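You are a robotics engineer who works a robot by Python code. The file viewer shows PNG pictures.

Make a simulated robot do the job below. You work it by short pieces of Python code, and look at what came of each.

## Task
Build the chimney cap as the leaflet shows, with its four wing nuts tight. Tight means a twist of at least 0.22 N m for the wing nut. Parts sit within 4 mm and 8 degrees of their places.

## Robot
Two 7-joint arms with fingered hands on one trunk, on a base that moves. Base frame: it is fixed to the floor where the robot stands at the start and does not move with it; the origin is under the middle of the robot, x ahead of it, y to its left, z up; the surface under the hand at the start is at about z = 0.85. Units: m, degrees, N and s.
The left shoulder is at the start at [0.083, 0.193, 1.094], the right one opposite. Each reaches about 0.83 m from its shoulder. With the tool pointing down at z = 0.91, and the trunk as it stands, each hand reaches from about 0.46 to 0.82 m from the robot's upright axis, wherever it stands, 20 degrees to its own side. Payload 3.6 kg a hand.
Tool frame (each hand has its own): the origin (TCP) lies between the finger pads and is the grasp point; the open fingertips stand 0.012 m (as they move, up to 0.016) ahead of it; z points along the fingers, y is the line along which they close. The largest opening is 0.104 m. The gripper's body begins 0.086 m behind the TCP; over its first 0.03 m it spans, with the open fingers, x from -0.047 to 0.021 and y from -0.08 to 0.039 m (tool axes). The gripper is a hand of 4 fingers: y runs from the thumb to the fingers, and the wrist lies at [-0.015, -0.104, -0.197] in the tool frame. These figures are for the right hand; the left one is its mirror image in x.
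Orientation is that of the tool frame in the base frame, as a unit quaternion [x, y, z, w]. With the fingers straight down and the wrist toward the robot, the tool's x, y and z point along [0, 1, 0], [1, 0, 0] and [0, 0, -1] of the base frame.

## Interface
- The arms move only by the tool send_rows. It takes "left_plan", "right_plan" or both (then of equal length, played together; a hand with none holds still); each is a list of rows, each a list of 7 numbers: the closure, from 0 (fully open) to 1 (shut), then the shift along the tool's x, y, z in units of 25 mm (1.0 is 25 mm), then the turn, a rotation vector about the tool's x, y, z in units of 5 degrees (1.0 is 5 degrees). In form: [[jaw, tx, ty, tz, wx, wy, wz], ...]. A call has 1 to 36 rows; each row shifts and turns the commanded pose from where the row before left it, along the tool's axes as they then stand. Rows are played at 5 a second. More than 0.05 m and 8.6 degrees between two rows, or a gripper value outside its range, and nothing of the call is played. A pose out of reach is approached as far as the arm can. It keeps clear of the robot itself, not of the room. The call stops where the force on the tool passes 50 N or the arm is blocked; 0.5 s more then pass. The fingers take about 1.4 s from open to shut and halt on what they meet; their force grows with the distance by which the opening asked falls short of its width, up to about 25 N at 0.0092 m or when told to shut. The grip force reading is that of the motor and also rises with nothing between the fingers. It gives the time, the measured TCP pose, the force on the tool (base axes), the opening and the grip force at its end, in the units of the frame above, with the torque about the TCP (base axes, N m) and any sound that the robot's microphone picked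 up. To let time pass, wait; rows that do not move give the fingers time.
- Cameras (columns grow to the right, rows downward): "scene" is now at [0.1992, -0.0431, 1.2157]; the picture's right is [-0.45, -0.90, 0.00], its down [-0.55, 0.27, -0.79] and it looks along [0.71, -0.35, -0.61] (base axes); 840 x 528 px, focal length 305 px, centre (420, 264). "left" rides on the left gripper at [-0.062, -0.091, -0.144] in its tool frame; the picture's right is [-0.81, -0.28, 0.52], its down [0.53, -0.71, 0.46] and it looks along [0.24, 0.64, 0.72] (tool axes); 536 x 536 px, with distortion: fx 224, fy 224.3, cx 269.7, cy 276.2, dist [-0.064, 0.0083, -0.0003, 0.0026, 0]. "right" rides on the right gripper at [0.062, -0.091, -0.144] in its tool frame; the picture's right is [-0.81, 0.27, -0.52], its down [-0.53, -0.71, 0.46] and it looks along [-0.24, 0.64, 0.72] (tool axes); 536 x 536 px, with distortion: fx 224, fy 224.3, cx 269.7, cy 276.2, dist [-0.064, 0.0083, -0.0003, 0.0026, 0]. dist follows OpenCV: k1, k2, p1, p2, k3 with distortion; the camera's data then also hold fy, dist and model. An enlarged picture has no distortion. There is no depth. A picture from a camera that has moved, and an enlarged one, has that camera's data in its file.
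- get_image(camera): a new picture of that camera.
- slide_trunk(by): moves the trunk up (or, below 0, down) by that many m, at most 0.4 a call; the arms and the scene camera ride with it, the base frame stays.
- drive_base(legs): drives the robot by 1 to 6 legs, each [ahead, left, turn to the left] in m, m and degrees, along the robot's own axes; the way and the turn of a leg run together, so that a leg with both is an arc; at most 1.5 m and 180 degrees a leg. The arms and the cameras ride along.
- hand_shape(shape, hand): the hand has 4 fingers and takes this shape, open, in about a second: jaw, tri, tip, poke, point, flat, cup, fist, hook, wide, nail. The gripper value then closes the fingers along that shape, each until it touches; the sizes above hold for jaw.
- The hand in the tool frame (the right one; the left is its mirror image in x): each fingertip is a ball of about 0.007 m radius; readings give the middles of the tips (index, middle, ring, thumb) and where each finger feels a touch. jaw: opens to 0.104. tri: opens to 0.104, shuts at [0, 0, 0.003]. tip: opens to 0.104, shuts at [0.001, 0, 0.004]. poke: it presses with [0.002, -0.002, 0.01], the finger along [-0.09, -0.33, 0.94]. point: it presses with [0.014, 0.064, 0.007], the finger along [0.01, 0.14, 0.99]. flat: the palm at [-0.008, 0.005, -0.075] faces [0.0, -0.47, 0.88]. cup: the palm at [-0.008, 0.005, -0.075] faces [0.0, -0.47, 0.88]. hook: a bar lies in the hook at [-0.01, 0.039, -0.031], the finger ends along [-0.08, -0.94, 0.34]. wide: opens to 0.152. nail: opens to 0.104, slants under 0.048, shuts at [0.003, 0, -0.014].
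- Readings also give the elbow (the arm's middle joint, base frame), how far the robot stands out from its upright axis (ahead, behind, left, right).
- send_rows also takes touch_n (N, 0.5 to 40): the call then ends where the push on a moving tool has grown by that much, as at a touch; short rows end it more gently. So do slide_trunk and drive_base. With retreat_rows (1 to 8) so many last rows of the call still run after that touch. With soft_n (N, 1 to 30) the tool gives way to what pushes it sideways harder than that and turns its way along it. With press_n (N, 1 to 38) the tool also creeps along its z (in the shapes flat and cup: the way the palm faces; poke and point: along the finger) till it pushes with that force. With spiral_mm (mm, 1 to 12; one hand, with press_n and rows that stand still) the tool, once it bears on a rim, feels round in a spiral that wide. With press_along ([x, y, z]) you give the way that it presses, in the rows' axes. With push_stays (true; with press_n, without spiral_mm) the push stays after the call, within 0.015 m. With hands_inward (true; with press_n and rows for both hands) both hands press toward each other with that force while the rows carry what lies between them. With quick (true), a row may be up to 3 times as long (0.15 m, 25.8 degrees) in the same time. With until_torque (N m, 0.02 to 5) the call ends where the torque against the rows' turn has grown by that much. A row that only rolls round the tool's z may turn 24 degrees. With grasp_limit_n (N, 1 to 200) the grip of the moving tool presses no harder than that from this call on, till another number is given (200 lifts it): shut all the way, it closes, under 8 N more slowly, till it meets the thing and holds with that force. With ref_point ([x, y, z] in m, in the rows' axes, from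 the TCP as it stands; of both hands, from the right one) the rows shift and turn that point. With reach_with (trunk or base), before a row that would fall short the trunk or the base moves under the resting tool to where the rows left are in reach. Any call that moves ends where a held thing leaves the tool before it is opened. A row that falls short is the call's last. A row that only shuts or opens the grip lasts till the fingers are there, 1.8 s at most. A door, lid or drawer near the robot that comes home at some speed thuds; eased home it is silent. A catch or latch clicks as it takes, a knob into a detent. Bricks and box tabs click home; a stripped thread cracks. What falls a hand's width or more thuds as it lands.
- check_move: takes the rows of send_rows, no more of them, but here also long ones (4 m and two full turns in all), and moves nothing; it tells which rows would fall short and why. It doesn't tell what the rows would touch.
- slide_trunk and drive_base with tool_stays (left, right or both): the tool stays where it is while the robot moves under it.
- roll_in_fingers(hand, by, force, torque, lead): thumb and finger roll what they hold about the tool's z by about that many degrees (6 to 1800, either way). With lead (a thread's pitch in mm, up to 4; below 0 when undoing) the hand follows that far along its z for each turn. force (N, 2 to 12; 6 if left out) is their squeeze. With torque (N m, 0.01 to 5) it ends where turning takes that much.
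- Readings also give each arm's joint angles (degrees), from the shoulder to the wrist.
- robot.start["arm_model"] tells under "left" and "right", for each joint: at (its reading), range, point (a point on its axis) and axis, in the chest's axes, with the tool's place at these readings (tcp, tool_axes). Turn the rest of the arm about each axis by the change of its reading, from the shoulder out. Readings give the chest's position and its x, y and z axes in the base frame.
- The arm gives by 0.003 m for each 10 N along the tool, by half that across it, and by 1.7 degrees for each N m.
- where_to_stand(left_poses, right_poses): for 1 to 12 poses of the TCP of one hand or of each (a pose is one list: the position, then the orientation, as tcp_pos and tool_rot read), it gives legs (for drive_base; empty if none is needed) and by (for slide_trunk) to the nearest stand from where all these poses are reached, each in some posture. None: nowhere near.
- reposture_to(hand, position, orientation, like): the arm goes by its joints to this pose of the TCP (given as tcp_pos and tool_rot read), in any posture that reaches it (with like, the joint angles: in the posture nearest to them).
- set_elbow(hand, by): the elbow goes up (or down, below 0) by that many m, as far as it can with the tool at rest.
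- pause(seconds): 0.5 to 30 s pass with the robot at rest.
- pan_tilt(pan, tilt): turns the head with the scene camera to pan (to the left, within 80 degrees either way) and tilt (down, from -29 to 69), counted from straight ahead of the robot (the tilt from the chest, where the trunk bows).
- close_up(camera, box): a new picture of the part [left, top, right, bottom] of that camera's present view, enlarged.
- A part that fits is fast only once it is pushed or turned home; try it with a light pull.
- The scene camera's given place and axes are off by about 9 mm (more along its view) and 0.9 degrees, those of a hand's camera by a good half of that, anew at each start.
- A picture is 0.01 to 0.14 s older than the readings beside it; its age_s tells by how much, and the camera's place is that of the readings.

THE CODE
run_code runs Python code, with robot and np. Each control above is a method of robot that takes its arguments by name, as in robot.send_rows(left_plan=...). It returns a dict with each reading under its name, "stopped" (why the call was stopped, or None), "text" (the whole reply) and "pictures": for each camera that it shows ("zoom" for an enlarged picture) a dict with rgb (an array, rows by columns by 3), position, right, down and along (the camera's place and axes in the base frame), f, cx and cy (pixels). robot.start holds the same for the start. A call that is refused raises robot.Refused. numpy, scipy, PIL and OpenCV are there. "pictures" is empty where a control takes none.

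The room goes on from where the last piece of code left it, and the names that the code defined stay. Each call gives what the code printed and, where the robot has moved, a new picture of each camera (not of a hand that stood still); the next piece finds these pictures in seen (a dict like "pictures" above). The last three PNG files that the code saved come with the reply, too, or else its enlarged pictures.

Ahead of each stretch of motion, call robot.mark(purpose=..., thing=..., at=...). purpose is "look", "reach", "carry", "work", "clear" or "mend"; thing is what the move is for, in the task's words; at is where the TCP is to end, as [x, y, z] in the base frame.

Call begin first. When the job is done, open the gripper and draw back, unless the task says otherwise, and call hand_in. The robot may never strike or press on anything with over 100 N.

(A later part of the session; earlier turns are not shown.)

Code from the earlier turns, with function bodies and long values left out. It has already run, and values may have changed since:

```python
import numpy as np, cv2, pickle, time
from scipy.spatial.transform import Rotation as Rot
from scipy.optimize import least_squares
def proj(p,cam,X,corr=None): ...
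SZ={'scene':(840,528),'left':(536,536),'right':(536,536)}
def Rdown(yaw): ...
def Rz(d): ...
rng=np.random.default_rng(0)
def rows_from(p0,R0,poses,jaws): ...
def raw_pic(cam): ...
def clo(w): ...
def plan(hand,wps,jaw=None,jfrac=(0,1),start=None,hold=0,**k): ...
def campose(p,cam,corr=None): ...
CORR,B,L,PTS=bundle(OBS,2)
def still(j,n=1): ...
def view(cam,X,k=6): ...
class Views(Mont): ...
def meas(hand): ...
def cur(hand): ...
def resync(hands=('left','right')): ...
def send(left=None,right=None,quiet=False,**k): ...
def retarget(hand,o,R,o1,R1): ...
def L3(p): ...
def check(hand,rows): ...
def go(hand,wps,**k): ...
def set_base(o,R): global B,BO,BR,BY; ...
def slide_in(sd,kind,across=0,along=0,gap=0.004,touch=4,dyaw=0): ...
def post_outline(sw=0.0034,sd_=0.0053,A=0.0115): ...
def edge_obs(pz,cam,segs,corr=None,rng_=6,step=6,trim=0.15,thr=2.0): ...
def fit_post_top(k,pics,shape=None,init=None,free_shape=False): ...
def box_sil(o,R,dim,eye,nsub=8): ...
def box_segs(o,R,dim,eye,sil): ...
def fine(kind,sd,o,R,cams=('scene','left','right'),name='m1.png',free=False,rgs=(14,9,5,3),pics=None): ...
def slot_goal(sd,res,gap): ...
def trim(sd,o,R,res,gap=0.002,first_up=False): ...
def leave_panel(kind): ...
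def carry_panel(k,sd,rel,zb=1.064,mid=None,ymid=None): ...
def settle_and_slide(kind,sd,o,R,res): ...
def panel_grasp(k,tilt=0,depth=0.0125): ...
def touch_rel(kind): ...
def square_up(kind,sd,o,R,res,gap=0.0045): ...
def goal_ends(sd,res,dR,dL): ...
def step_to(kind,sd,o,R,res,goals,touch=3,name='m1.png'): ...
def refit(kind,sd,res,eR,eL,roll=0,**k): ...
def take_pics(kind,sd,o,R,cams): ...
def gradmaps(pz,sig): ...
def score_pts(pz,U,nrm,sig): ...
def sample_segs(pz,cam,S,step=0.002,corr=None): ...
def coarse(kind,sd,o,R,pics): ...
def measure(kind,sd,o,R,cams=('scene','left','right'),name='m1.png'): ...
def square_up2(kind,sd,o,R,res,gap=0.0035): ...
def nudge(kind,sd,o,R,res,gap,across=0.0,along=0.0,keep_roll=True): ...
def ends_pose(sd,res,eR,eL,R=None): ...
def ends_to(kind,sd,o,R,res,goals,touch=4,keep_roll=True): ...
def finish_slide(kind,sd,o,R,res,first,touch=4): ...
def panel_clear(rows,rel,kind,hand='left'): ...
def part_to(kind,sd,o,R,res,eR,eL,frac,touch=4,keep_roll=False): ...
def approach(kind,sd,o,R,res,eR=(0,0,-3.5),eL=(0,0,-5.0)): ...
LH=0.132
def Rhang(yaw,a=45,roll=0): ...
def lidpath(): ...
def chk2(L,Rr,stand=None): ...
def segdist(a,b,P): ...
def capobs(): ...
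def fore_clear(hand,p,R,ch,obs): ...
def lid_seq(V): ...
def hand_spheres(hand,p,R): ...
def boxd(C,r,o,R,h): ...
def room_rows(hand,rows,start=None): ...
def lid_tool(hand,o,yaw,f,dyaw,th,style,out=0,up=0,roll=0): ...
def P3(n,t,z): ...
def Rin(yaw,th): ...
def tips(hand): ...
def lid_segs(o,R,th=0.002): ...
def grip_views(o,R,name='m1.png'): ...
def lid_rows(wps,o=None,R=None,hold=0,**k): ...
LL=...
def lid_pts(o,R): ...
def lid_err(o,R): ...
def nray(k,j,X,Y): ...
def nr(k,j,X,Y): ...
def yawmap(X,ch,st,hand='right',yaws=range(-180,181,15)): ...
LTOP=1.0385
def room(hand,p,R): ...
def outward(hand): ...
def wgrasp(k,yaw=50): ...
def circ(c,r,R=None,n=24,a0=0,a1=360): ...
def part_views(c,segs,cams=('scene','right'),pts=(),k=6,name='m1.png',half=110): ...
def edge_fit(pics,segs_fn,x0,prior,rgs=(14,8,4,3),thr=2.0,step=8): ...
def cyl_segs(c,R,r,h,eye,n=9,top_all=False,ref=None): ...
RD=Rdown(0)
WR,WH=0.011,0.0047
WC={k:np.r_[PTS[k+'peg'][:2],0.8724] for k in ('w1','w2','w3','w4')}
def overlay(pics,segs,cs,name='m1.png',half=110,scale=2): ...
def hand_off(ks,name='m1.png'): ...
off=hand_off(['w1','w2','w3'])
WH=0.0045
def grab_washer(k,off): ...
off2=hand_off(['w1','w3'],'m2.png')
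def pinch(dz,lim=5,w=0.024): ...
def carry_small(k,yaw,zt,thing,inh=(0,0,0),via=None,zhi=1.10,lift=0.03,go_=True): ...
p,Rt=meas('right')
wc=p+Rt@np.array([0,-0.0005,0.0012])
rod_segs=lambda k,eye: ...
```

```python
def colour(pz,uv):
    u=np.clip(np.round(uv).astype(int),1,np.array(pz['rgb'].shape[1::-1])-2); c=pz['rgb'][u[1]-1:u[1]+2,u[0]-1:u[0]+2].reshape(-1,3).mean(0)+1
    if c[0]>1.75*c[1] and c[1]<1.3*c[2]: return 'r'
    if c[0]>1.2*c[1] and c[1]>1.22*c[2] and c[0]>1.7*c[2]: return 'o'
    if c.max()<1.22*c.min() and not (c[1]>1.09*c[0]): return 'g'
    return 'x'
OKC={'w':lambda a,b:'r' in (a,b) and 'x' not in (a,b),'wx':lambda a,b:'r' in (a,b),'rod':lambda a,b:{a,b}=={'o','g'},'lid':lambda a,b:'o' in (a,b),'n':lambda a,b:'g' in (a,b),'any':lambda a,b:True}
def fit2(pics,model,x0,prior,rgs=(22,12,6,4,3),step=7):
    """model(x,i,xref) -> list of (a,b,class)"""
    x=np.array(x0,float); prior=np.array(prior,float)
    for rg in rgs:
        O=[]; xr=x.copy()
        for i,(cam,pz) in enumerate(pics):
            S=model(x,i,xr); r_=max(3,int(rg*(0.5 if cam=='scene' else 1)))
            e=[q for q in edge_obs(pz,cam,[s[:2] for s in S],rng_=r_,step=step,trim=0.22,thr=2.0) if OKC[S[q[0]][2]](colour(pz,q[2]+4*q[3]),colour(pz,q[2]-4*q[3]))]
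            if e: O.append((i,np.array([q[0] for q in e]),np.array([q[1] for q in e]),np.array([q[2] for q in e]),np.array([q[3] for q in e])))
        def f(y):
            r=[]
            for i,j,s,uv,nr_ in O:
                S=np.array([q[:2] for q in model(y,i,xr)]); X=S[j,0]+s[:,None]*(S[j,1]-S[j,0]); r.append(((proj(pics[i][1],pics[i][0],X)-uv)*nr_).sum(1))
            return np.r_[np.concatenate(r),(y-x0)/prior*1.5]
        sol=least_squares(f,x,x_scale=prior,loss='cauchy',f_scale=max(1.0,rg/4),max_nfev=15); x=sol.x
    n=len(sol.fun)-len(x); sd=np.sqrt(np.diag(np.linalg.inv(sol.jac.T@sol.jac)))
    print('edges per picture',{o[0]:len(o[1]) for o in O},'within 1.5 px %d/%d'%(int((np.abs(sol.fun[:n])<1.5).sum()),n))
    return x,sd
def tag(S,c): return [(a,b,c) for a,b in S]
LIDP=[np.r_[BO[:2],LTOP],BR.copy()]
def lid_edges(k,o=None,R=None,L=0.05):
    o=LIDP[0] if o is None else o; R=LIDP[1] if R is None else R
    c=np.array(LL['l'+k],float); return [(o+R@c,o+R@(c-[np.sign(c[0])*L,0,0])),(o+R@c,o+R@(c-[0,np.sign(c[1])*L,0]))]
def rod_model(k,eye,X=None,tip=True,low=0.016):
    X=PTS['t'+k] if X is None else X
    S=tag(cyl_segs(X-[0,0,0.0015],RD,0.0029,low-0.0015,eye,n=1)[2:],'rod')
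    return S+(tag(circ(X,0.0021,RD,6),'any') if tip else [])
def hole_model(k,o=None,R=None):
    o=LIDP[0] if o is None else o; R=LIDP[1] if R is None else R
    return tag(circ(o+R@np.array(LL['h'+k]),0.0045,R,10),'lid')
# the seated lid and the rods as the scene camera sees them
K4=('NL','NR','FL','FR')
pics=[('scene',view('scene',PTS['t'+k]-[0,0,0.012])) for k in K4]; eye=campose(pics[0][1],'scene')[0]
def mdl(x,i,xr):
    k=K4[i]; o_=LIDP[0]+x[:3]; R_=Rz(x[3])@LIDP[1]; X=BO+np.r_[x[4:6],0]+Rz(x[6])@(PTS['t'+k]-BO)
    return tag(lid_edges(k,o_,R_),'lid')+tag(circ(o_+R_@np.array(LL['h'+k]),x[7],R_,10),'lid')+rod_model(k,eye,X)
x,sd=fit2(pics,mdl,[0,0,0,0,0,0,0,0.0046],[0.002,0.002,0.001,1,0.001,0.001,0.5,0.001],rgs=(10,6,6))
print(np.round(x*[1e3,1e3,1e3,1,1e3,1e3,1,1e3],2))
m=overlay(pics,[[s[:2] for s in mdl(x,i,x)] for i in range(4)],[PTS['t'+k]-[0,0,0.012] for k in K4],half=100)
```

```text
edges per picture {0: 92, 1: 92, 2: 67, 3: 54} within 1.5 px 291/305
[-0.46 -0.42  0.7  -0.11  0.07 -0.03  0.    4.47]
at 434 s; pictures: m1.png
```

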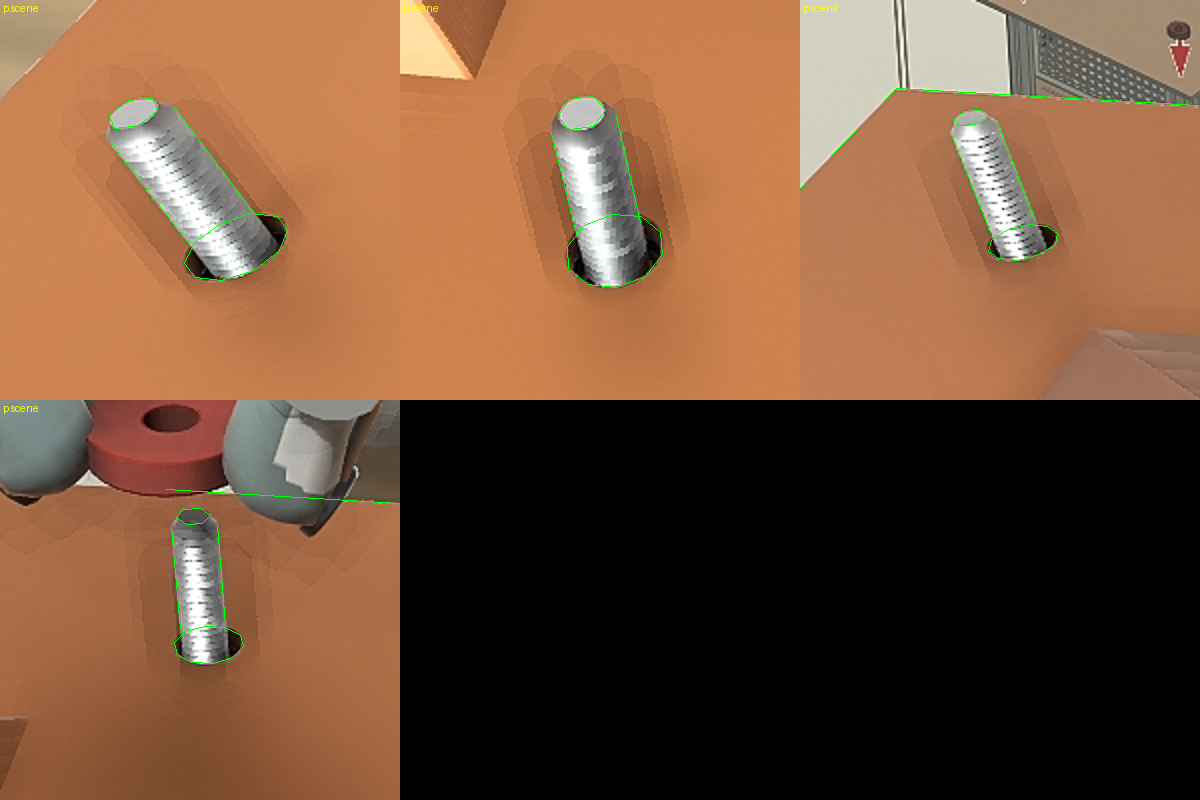

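```python
LIDP=[LIDP[0]+x[:3],Rz(x[3])@LIDP[1]]; LTOP=LIDP[0][2]
def tiltR(a,b): return Rot.from_rotvec(np.radians([a,b,0])).as_matrix()@RD
def washer_model(c,R,eye,ref):
    return tag(cyl_segs(c,R,WR,WH,eye,n=7,top_all=True,ref=ref),'wx')+tag(circ(c,0.0035,R,10),'wx')
def visible_in(cam,X,pr=None):
    pr=pr or raw_pic(cam); uv=proj(pr,cam,X); W,H=SZ[cam]; o_,R_=campose(pr,cam)
    if (X-o_)@R_[:,2]<0.03 or not(25<uv[0]<W-25 and 25<uv[1]<H-25): return False
    if cam=='right' and uv[0]>255 and 200<uv[1]<400+0.5*(uv[0]-380)*(uv[0]>380): return False
    if cam=='left' and uv[0]<290 and 200<uv[1]<380+0.6*(170-uv[0])*(uv[0]<170): return False
    return True
def measure_held(k,c0,part,x0=(0,0),pri=(4,4),name='m1.png',cams=('scene','right'),rgs=(26,14,8,5,3),pp=0.002):
    """c0: guess of the middle of the part's top face"""
    T=PTS['t'+k]; cm=(c0+T)/2-[0,0,0.005]; pics=[]; what=[]
    for cam in cams: pics.append((cam,view(cam,cm,6 if cam!='right' else 4.5))); what.append(k)
    for cam in cams[1:]:
        pr=raw_pic(cam)
        for q in K4:
            if q!=k and visible_in(cam,PTS['t'+q],pr): pics.append((cam,view(cam,PTS['t'+q]-[0,0,0.01],4.5))); what.append(q)
    nx=3+len(x0); eyes=[campose(pz,cam)[0] for cam,pz in pics]
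    def mdl(x,i,xr):
        cam=pics[i][0]; j=nx+3*cams.index(cam); sh=x[j:j+3]; q=what[i]
        S=rod_model(q,eyes[i],tip=q!=k or cam!='right',low=0.016 if q not in DONE else DONE[q])*(DONE.get(q,1)>0.004)+tag(lid_edges(q),'lid')+(hole_model(q) if q not in DONE else washer_model(np.r_[PTS['t'+q][:2],LTOP+WH],RD,eyes[i],None)*(DONE[q]>0.004))
        if q==k: S=S+part(c0+x[:3],x[3:nx],eyes[i],(c0+xr[:3],xr[3:nx]))
        return [(a+sh,b+sh,c) for a,b,c in S]
    X0=np.r_[0,0,0,x0,np.zeros(3*len(cams))]; PR=np.r_[[pp]*3,pri,[0.0002]*3,[0.0013]*(3*len(cams)-3)]
    x,sd=fit2(pics,mdl,X0,PR,rgs=rgs)
    n=len(cams); overlay(pics[:n],[[s[:2] for s in mdl(x,i,x)] for i in range(n)],[cm]*n,name,half=105)
    c=c0+x[:3]; off=x[nx+3:nx+6]; p,Rt=meas('right')
    print('top - rod tip mm',np.round((c-T)*1000,1),'sd',np.round(sd[:3]*1000,2),'angles',np.round(x[3:nx],1),'hand off',np.round(off*1000,1),'in hand',np.round(Rt.T@(c+off-p)*1000,1))
    return c,x[3:nx]
DONE={}
wpart=lambda c,a,eye,ref:washer_model(c,tiltR(*a),eye,(ref[0],tiltR(*ref[1])))
p,Rt=meas('right'); c,ang=measure_held('FR',p+Rt@np.array([0,0,0.0005]),wpart)
```

```text
edges per picture {0: 83, 1: 92, 2: 79, 3: 52} within 1.5 px 281/306
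top - rod tip mm [ 1.4  1.6 10.5] sd [0.18 0.09 0.19] angles [ -2.6 -13.3] hand off [0.4 0.4 0.8] in hand [-0.9  1.3  0.7]
at 434 s; pictures: m1.png
```

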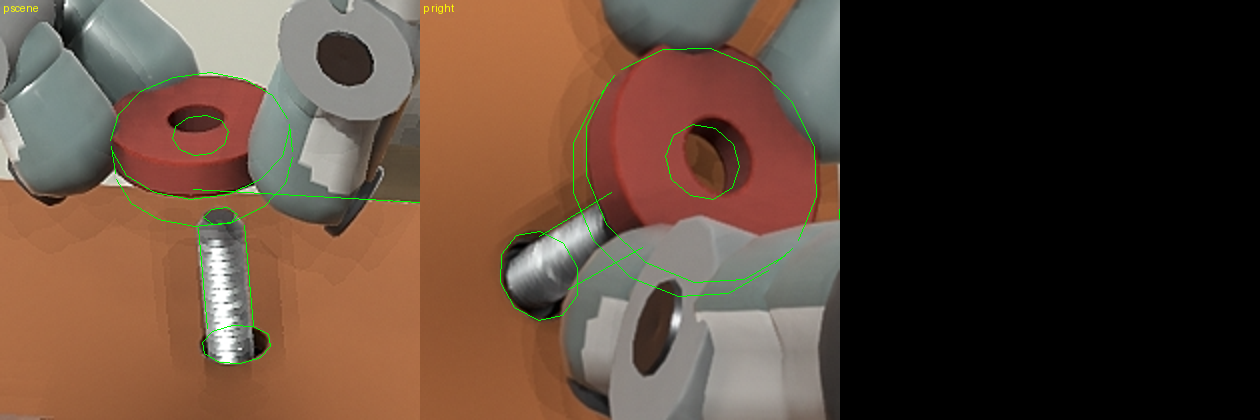

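```python
def measure_held(k,c0,part,x0=(0,0),pri=(3,3),name='m1.png',cams=('scene','right'),pp=0.002,vary=None):
    """c0: guess of the middle of the part's top face"""
    T=PTS['t'+k]; cm=(c0+T)/2-[0,0,0.005]; pics=[]; what=[]
    for cam in cams: pics.append((cam,view(cam,cm,6 if cam!='right' else 4.5))); what.append(k)
    for cam in cams[1:]:
        pr=raw_pic(cam)
        for q in K4:
            if q!=k and visible_in(cam,PTS['t'+q],pr): pics.append((cam,view(cam,PTS['t'+q]-[0,0,0.01],4.5))); what.append(q)
    x0=np.array(x0,float); nx=3+len(x0); eyes=[campose(pz,cam)[0] for cam,pz in pics]; n=len(cams); use=[False]
    def mdl(x,i,xr):
        cam=pics[i][0]; j=nx+3*cams.index(cam); sh=x[j:j+3]; q=what[i]
        S=rod_model(q,eyes[i],tip=q!=k or cam!='right',low=DONE.get(q,0.016))*(DONE.get(q,1)>0.004)+tag(lid_edges(q),'lid')+(hole_model(q) if q not in DONE else [])
        if q==k and use[0]: S=S+part(c0+x[:3],x[3:nx],eyes[i],(c0+xr[:3],xr[3:nx]))
        return [(a+sh,b+sh,c) for a,b,c in S]
    X0=np.r_[0,0,0,x0,np.zeros(3*n)]; PR=np.r_[[pp]*3,pri,[0.0002]*3,[0.0013]*(3*n-3)]
    x,sd=fit2(pics,mdl,X0,PR,rgs=(22,10,5)); sh=x[nx:].reshape(-1,3); c0=c0-sh[1]
    best_=(-1e9,)
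    for a0 in (vary or [x0]):
        pre=[sample_segs(pics[i][1],cams[i],[(a+sh[i],b+sh[i]) for a,b,_ in part(c0,a0,eyes[i],(c0,a0))],0.0015) for i in range(n)]
        pop=rng.normal(size=(4000,3))*pp
        for sig,spread in ((4,0.2),(2,0.08),(2,0)):
            sc=-0.5*((pop/pp)**2).sum(1)
            for i,(X,N) in enumerate(pre): sc=sc+score_pts(pics[i][1],proj(pics[i][1],cams[i],(X[None]+pop[:,None]).reshape(-1,3)).reshape(len(pop),-1,2),N,sig)
            top=pop[np.argsort(-sc)[:30]]; pop=np.r_[top,np.repeat(top,30,0)+rng.normal(size=(900,3))*pp*spread]
        if sc.max()>best_[0]: best_=(sc.max(),top[0],np.array(a0,float))
    c0=c0+best_[1]; use[0]=True; X0=np.r_[0,0,0,best_[2],x[nx:]]
    x,sd=fit2(pics,mdl,X0,PR,rgs=(7,5,4,3))
    overlay(pics[:n],[[s[:2] for s in mdl(x,i,x)] for i in range(n)],[cm]*n,name,half=105)
    c=c0+x[:3]; off=x[nx+3:nx+6]; p,Rt=meas('right')
    print('top - rod tip mm',np.round((c-T)*1000,1),'sd',np.round(sd[:3]*1000,2),'angles',np.round(x[3:nx],1),'hand off',np.round(off*1000,1),'in hand',np.round(Rt.T@(c+off-p)*1000,1))
    return c,x[3:nx]
p,Rt=meas('right'); c,ang=measure_held('FR',p+Rt@np.array([0,0,0.0005]),wpart)
```

```text
edges per picture {0: 55, 1: 51, 2: 79, 3: 52} within 1.5 px 228/237
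edges per picture {0: 89, 1: 105, 2: 79, 3: 52} within 1.5 px 314/325
top - rod tip mm [ 1.8  1.6 12.6] sd [0.14 0.07 0.14] angles [0.9 0.7] hand off [0.4 0.4 0.8] in hand [-1.1  1.5 -1.3]
at 434 s; pictures: m1.png
```

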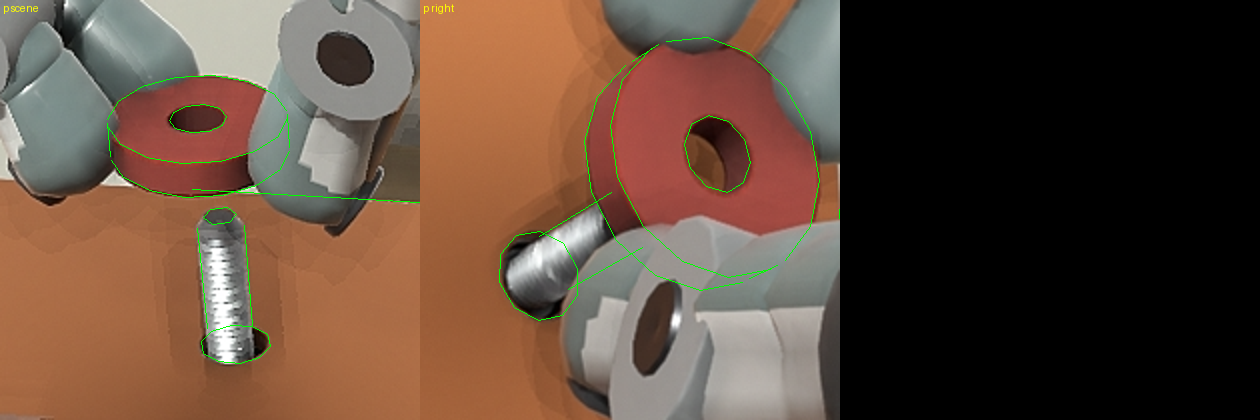

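```python
def centre_over(k,c,ztop,R1=None,R0=None):
    """take the held part's top middle from c to ztop above the rod tip"""
    goal=PTS['t'+k]+[0,0,ztop]; R0=np.eye(3) if R0 is None else R0; R1=R0 if R1 is None else R1
    T=retarget('right',c,R0,goal,R1); mid=(T[0]+[0,0,max(c[2]-goal[2],0)*0.45],T[1])
    r=send(right=plan('right',[mid,T],v=0.0025,w=1.5,acc=0.004,blend=0.001,hold=2),touch_n=2.5); return goal
c,ang=measure_held('FR',centre_over('FR',c,WH+0.002),wpart)
```

```text
stopped: None clock 434.9 base [0.0187, -0.288, 36.1] chest [0.0501, -0.2609, 1.1996]
right p [0.5888, -0.2677, 1.0623] yaw 54.6 z [-0.001 -0.002 -1.   ] F [0.9, -0.2, -0.1] T [0.01, 0.0, -0.01] w 0.016 grip 3.0 q [-6.5, 100.2, 40.2, 115.2, 91.5, -57.0, 15.9]
   right_mean force : [0.36, 0.02, -0.17]
   right_touch : [[0.0043, 0.0107, 0.0022], [-0.006, 0.0103, 0.0041], None, [0.0007, -0.0097, 0.0026]]
edges per picture {0: 49, 1: 39, 2: 82, 3: 51} within 1.5 px 215/221
edges per picture {0: 85, 1: 94, 2: 82, 3: 51} within 1.5 px 303/312
top - rod tip mm [ 0.8 -0.9  6.3] sd [0.16 0.08 0.17] angles [1. 1.] hand off [-0.9 -0.4 -0.2] in hand [-0.1  1.  -1.2]
at 435 s; pictures: scene, right, m1.png
```

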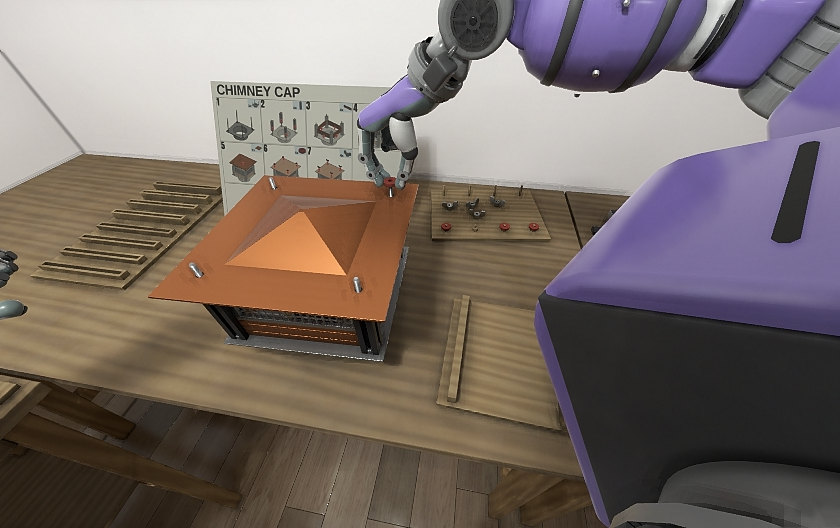

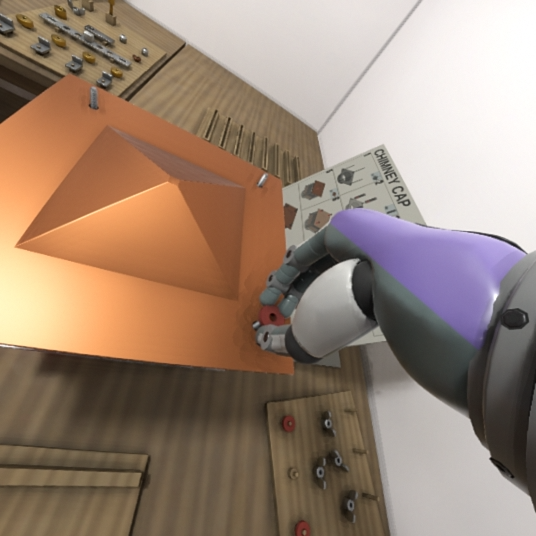

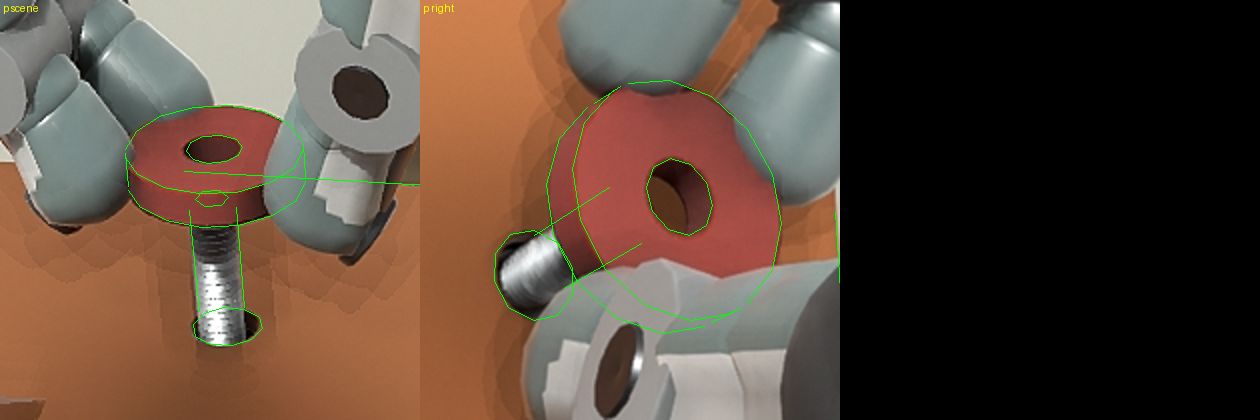

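```python
def thread_on(k,c,ztop=-0.0045,touch=2.0):
    p,Rt=cur('right'); T=PTS['t'+k]; d=np.r_[(T-c)[:2],0]; gap=c[2]-T[2]-WH
    a=(p+d-[0,0,0.3*gap],Rt); b=(p+d-[0,0,gap+0.003],Rt); e=(p+d+[0,0,T[2]+ztop-c[2]],Rt)
    rows=plan('right',[a],v=0.002,acc=0.01,hold=1)+plan('right',[b],start=a,v=0.0015,acc=0.01)+plan('right',[e],start=b,v=0.003,acc=0.01)
    r=send(right=rows,touch_n=touch); return np.r_[T[:2],c[2]+meas('right')[0][2]-p[2]]
c=thread_on('FR',c)
m=part_views(c,circ(c,WR),pts=[PTS['tFR']])
```

```text
stopped: stopped in row 6 (right hand): the force on the tool changed by as much as was asked; the commanded pose now lies on the row's line, as far along as the tool got clock 436.7 base [0.0187, -0.288, 36.1] chest [0.0501, -0.2609, 1.1996]
right p [0.5859, -0.2651, 1.0611] yaw 54.6 z [-0.001 -0.002 -1.   ] F [0.8, 0.3, 1.4] T [0.01, -0.03, 0.03] w 0.013 grip 4.6 q [-6.6, 100.2, 39.9, 115.9, 90.8, -56.5, 16.7]
   right_touch : [[0.0044, 0.0106, 0.0038], [-0.0055, 0.0108, 0.0052], None, [0.0004, -0.0096, 0.0027]]
   stopped in row 6 (right hand) : the force on the tool changed by as much as was asked; the commanded pose now lies on the row's line, as far along as the tool got
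at 437 s; pictures: scene, right, m1.png
```

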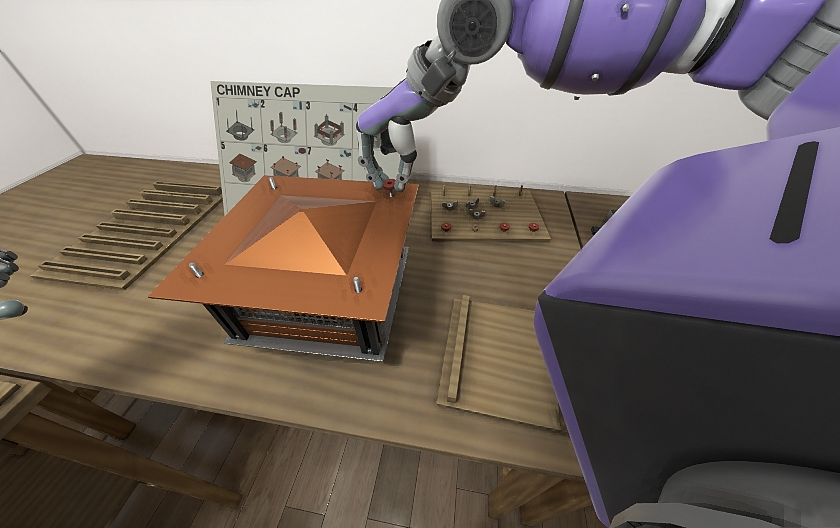

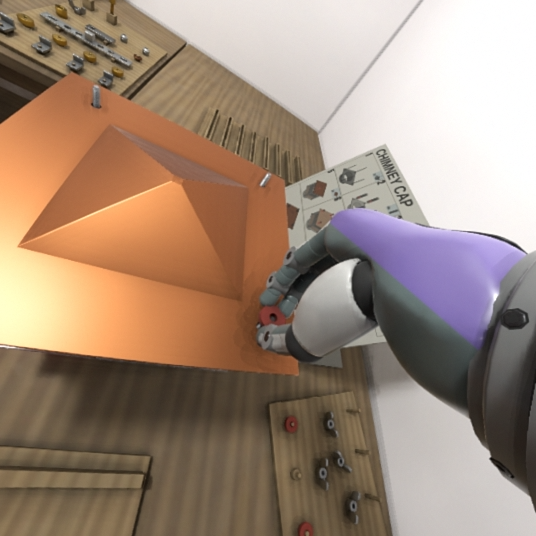

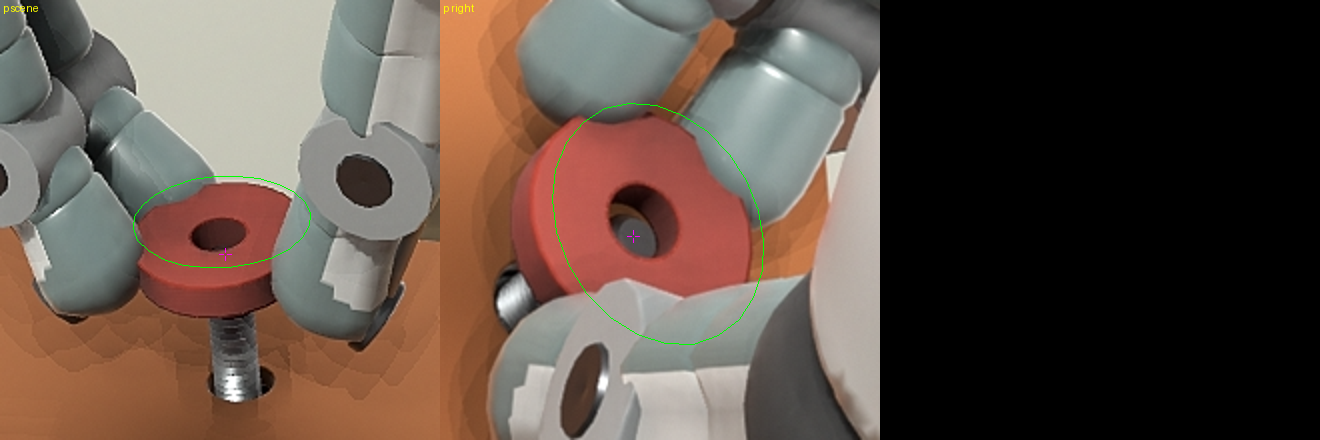

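```python
c,ang=measure_held('FR',c+[-0.002,0.0005,0],wpart,pri=(4,4),vary=[(a,b) for a in (-8,0,8) for b in (-16,-8,0)]); print(cur('right')[0],meas('right')[0])
```

```text
edges per picture {0: 41, 1: 34, 2: 81, 3: 50} within 1.5 px 199/206
edges per picture {0: 74, 1: 90, 2: 82, 3: 50} within 1.5 px 286/296
top - rod tip mm [-1.6  0.6  3.7] sd [0.15 0.07 0.17] angles [-5.1 -4.2] hand off [ 0.7  0.  -0.5] in hand [-2.3  1.7  0.6]
[ 0.5859 -0.2651  1.0611] [ 0.5859 -0.2651  1.0611]
at 437 s; pictures: m1.png
```

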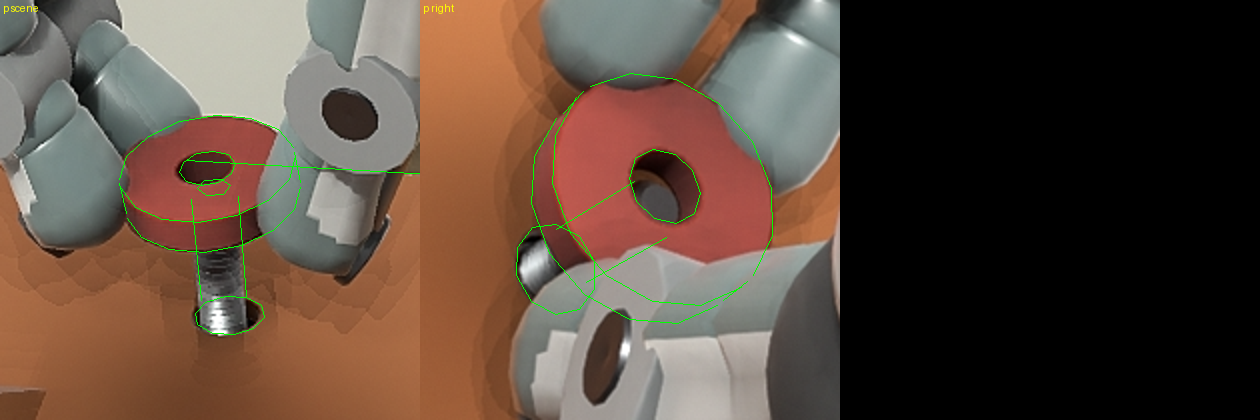

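```python
p,Rt=cur('right'); d=np.array([0.0011,-0.0003,0])
ps=[(p+d,Rt),(p+d,Rt)]+[(p+d-[0,0,z],Rt) for z in (0.001,0.002,0.0035,0.0055,0.008)]
r=send(right=rows_from(p,Rt,ps,[1.0]*len(ps)),touch_n=2.5)
c=np.r_[PTS['tFR'][:2],c[2]+meas('right')[0][2]-p[2]]
m=part_views(c,circ(c,WR),pts=[PTS['tFR']])
```

```text
stopped: None clock 438.5 base [0.0187, -0.288, 36.1] chest [0.0502, -0.2608, 1.1996]
right p [0.5885, -0.266, 1.0528] yaw 54.6 z [-0.001 -0.002 -1.   ] F [-0.1, -0.3, 0.1] T [0.01, -0.03, 0.02] w 0.014 grip 3.1 q [-7.4, 100.1, 39.2, 115.7, 90.1, -55.2, 16.5]
   right_touch : [[0.0055, 0.0104, 0.0051], [-0.0056, 0.0106, 0.0051], None, [0.0, -0.0087, 0.0033]]
at 439 s; pictures: scene, right, m1.png
```

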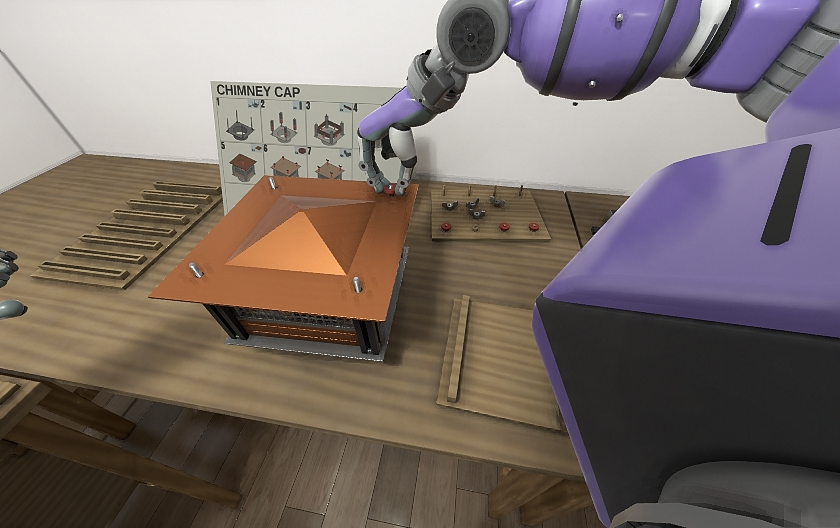

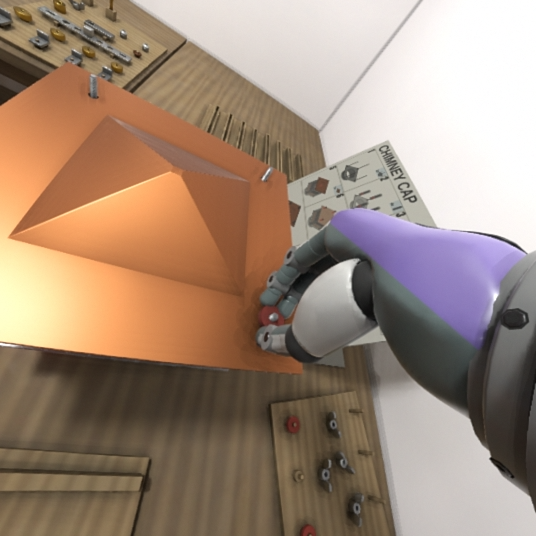

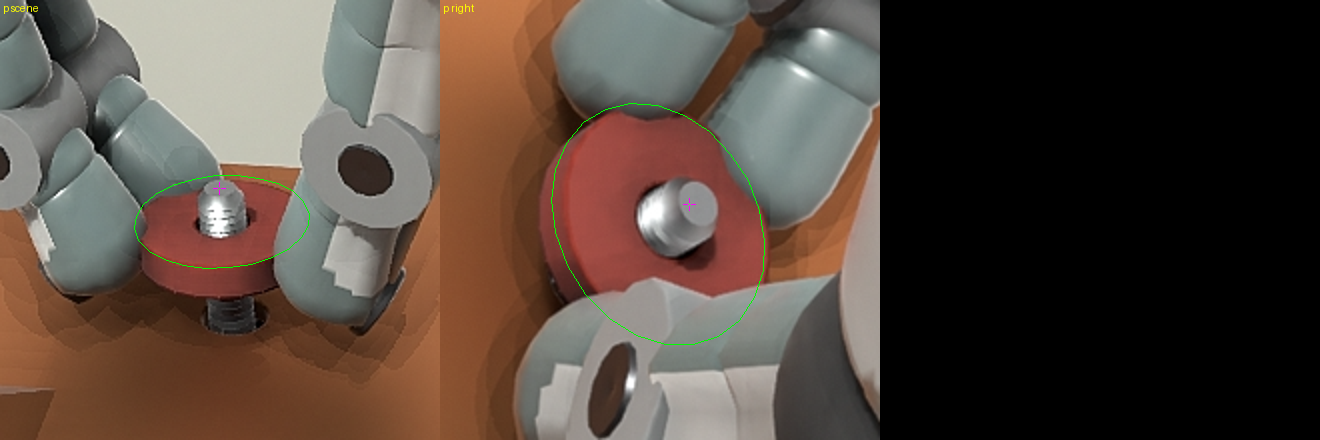

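```python
def release_washer(k):
    robot.mark(purpose='clear',thing='washer',at=L3(cur('right')[0]+[0,0,0.04]))
    send(right=still(clo(0.032),2),quiet=True); c=np.r_[PTS['t'+k][:2],LTOP+WH]; DONE[k]=0.011
    m=Views(105,2,3)
    for cam in ('scene','right'): m.addv(k,cam,view(cam,c,6 if cam=='scene' else 4.5),c,segs=circ(c,WR),pts=[])
    m.save('m2.png')
def leave_to(g,Rg,thing,jaw,above=0.022,zhi=1.10,via=None):
    p,R=cur('right'); d=g[:2]-p[:2]; d/=np.linalg.norm(d)
    e=next(s for s in np.arange(0.6,0,-0.005) if np.abs((np.r_[p[:2]+s*d,0]-BO)@BR)[:2].max()<LH+0.05)
    y0=np.degrees(np.arctan2(R[1,1],R[0,1])); y1=np.degrees(np.arctan2(Rg[1,1],Rg[0,1])); y0=y1+(y0-y1+90)%360-90
    wps=[(np.r_[p[:2],zhi-0.005],R)]+(via or [])+[(np.r_[p[:2]+(e+0.01)*d,zhi],Rdown(y0+(y1-y0)*0.55)),(g+[0,0,above+0.04],Rg),(g+[0,0,above],Rg)]
    rows=plan('right',wps,jaw=jaw,jfrac=(0.3,0.8),v=0.036,acc=0.008,blend=[0.018]+[0.04]*len(via or [])+[0.04,0.02,0],hold=2)
    rm=room_rows('right',rows); print(len(rows),'room',rm[0][3:].min(),rm[1][5:].min(),rm[2].min(),rm[3].min())
    assert check('right',rows) and rm[[2,3]].min()>15 and rm[0][3:].min()>8
    robot.mark(purpose='reach',thing=thing,at=L3(g))
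    r=send(right=rows); assert not r['stopped']; return r
release_washer('FR')
g,Rg=wgrasp('w1',52); leave_to(g,Rg,'washer',clo(0.032))
off=hand_off(['w1','w3','w4'][:2])
```

```text
17 room 46 77 56 193
stopped: None clock 443.4 base [0.0187, -0.2881, 36.1] chest [0.0501, -0.2608, 1.1996]
right p [0.7091, -0.387, 0.8964] yaw 52.3 z [-0.001  0.004 -1.   ] F [1.0, 0.2, 0.5] T [-0.02, 0.01, 0.03] w 0.0311 grip 0.1 q [-32.3, 102.2, 31.5, 81.2, 124.1, -30.4, -34.7]
   right_mean force : [0.11, -0.03, -0.1]
edges 119 within 1.5 px 115
offset mm [-1.2  0.7 -0.1]
at 443 s; pictures: scene, right, m2.png, m1.png
```

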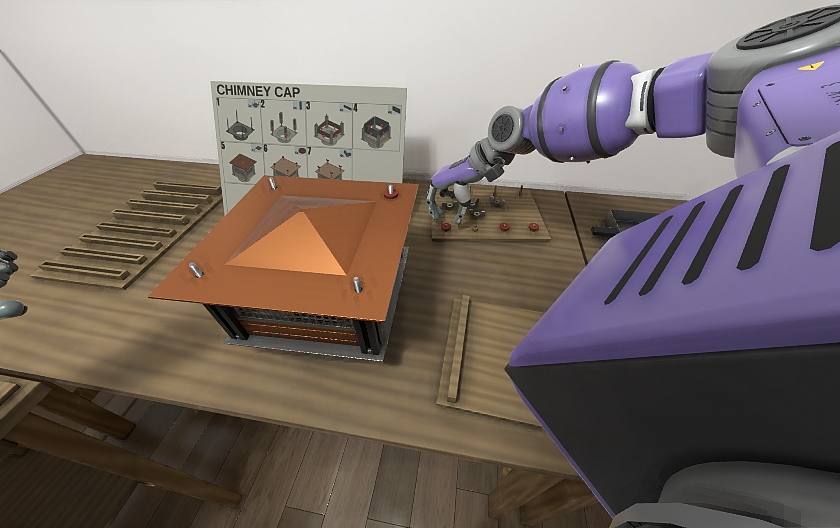

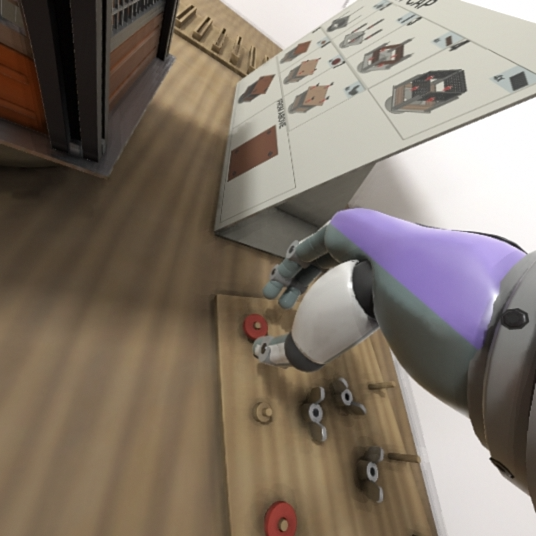

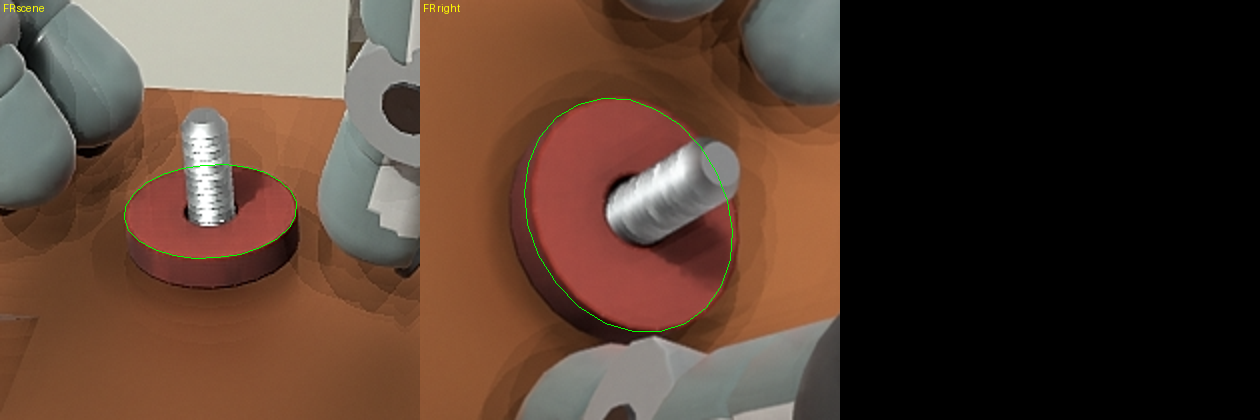

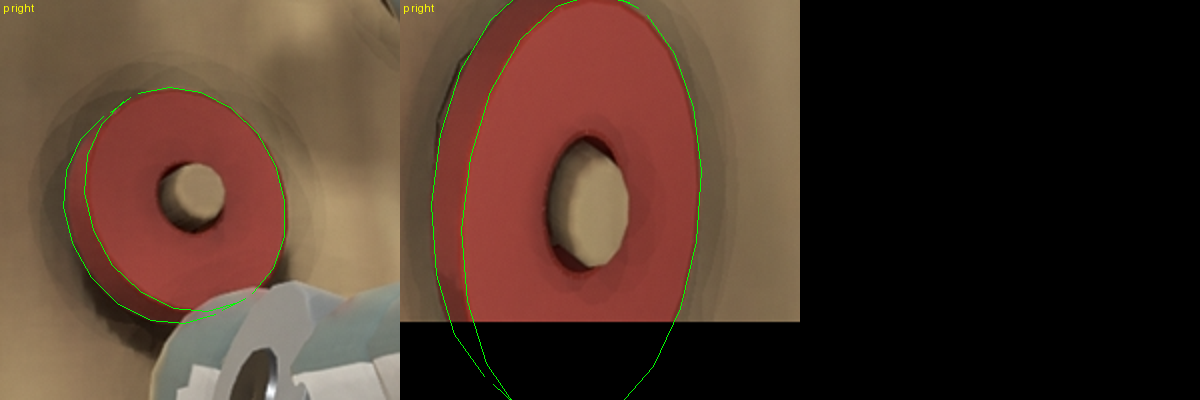

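```python
g,Rg=grab_washer('w1',off)
off2=hand_off(['w1','w3'],'m2.png'); p,Rt=meas('right'); inh=Rt.T@(WC['w1']+off2-[0,0,WH/2]-p); print('washer middle in hand',np.round(inh*1000,1))
assert np.abs(inh[:2]).max()<0.003 and abs(inh[2]-0.0034)<0.003
r=pinch(0.0 if abs(inh[2]-0.0034)<0.0012 else 0.6*(inh[2]-0.0034))
assert r['right_touch'] and sum(t is not None for t in r['right_touch'])==3
t,Rt=carry_small('FL',60,1.067,'washer',inh=(-0.0005,0.001))
p,Rt=meas('right'); c,ang=measure_held('FL',p+Rt@np.array([0,0.001,0.0]),wpart)
```

```text
stopped: None clock 445.3 base [0.0187, -0.2881, 36.1] chest [0.05, -0.2608, 1.1997]
right p [0.7074, -0.3868, 0.8705] yaw 52.2 z [-0.003 -0.003 -1.   ] F [0.7, -0.2, 2.7] T [-0.07, 0.04, 0.02] w 0.0312 grip 0.0 q [-37.8, 103.6, 32.5, 80.4, 127.6, -26.7, -37.5]
   right_touch : [None, None, None, [0.0024, -0.0285, 0.0121]]
aim [ 0.707  -0.3865  0.8734]
edges 111 within 1.5 px 108
offset mm [-0.9  0.8 -0.6]
washer middle in hand [0.3 1.  0.9]
stopped: stopped in row 2 (right hand): the held thing left the tool; the commanded pose is now the measured one clock 446.3 base [0.0187, -0.288, 36.1] chest [0.0501, -0.2608, 1.1996]
right p [0.7073, -0.3863, 0.8723] yaw 52.2 z [-0.003 -0.003 -1.   ] F [0.5, 0.7, -0.7] T [0.0, 0.01, -0.02] w 0.0275 grip 3.2 q [-37.1, 103.4, 32.1, 80.8, 126.9, -26.7, -36.9]
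   stopped in row 2 (right hand) : the held thing left the tool; the commanded pose is now the measured one
[[0.009, 0.019, 0.0035], [-0.0083, 0.0196, 0.0027], [-0.0251, -0.0071, -0.0573], [-0.0001, -0.0173, 0.0014]]
Traceback (most recent call last):
  File "code217", line 5, in <module>
    assert r['right_touch'] and sum(t is not None for t in r['right_touch'])==3
           ~^^^^^^^^^^^^^^^
KeyError: 'right_touch'
at 446 s; pictures: scene, right, m2.png
```

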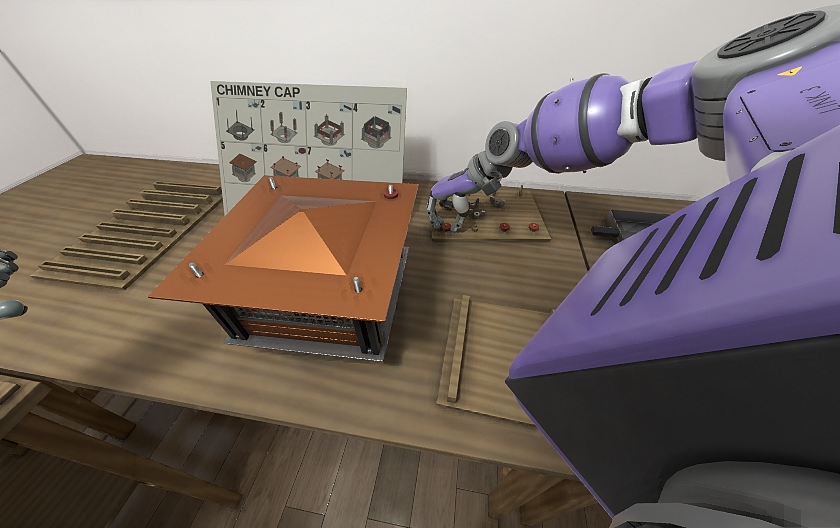

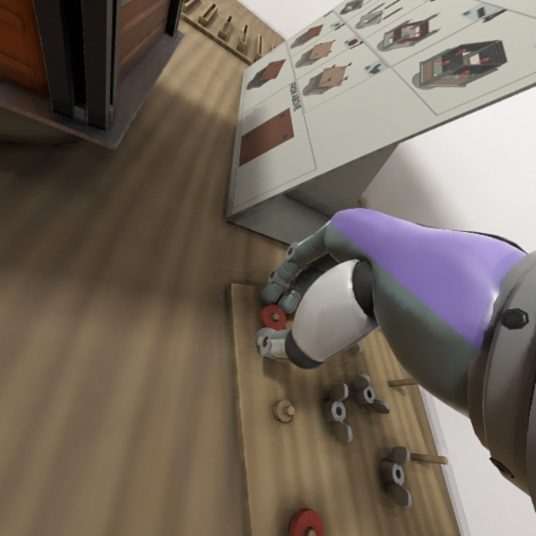

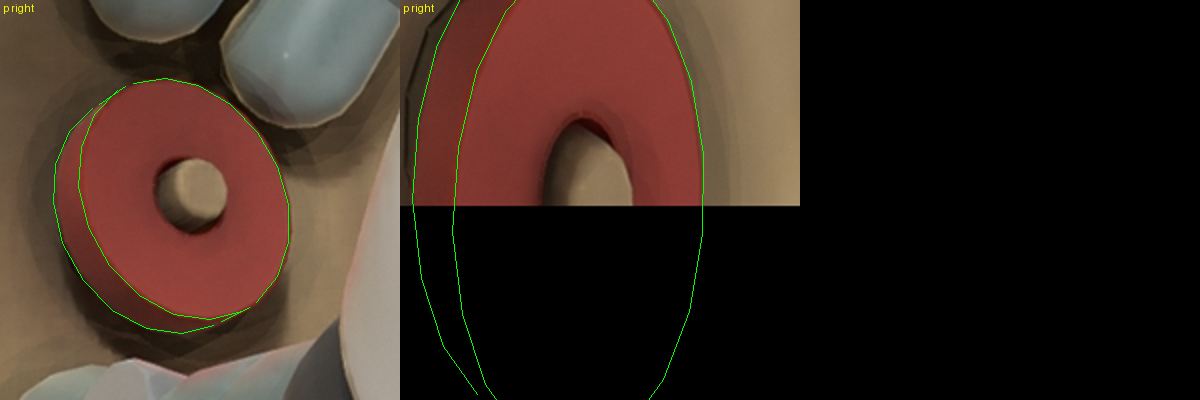

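```python
r=send(right=[[clo(0.024),0,0,-0.001/0.025,0,0,0]]+still(1.0,2),grasp_limit_n=5); print(r['right_fingertips'])
assert r.get('right_touch') and sum(t is not None for t in r['right_touch'])==3
t,Rt=carry_small('FL',60,1.067,'washer',inh=(-0.0005,0.001))
p,Rt=meas('right'); c,ang=measure_held('FL',p+Rt@np.array([0,0.001,0.0]),wpart)
```

```text
stopped: None clock 448.0 base [0.0187, -0.2881, 36.1] chest [0.0501, -0.2609, 1.1996]
right p [0.706, -0.3853, 0.8727] yaw 52.2 z [-0.003 -0.003 -1.   ] F [-0.1, -0.8, 0.3] T [0.01, -0.01, -0.01] w 0.0164 grip 5.4 q [-36.8, 103.3, 32.0, 80.9, 126.7, -26.9, -36.7]
   right_mean force : [-0.03, 0.21, 0.04]
   right_touch : [[0.0043, 0.0107, 0.0033], [-0.005, 0.0118, 0.0041], None, [0.0011, -0.0078, 0.0027]]
[[0.0087, 0.0148, 0.0044], [-0.0088, 0.0168, 0.0049], [-0.0258, -0.0068, -0.0624], [0.0004, -0.0143, 0.002]]
22 room 17 47 40 189
stopped: None clock 452.5 base [0.0187, -0.288, 36.1] chest [0.0502, -0.2608, 1.1993]
right p [0.6387, -0.0848, 1.067] yaw 60.0 z [-0.002 -0.001 -1.   ] F [0.2, 0.1, 0.0] T [0.01, 0.01, 0.0] w 0.016 grip 4.9 q [-27.7, 139.2, 45.8, 85.0, 113.1, -39.2, 9.7]
   right_mean force : [-0.47, -0.05, -0.02]
   right_touch : [[0.0052, 0.0105, 0.0044], [-0.0056, 0.0118, 0.0034], None, [-0.0006, -0.0085, 0.0028]]
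[[0.0088, 0.0139, 0.0039], [-0.0088, 0.0168, 0.0049], [-0.0252, -0.0044, -0.0639], [-0.0005, -0.0138, 0.0029]] [0.4626, -0.4311, 1.3229]
edges per picture {0: 48, 1: 31} within 1.5 px 75/79
edges per picture {0: 79, 1: 84} within 1.5 px 158/163
top - rod tip mm [ 0.8 -2.   9.9] sd [0.17 0.11 0.15] angles [-0.7  1.4] hand off [0.4 1.6 0.4] in hand [-2.1  3.3 -0.6]
at 453 s; pictures: scene, right, m1.png
```

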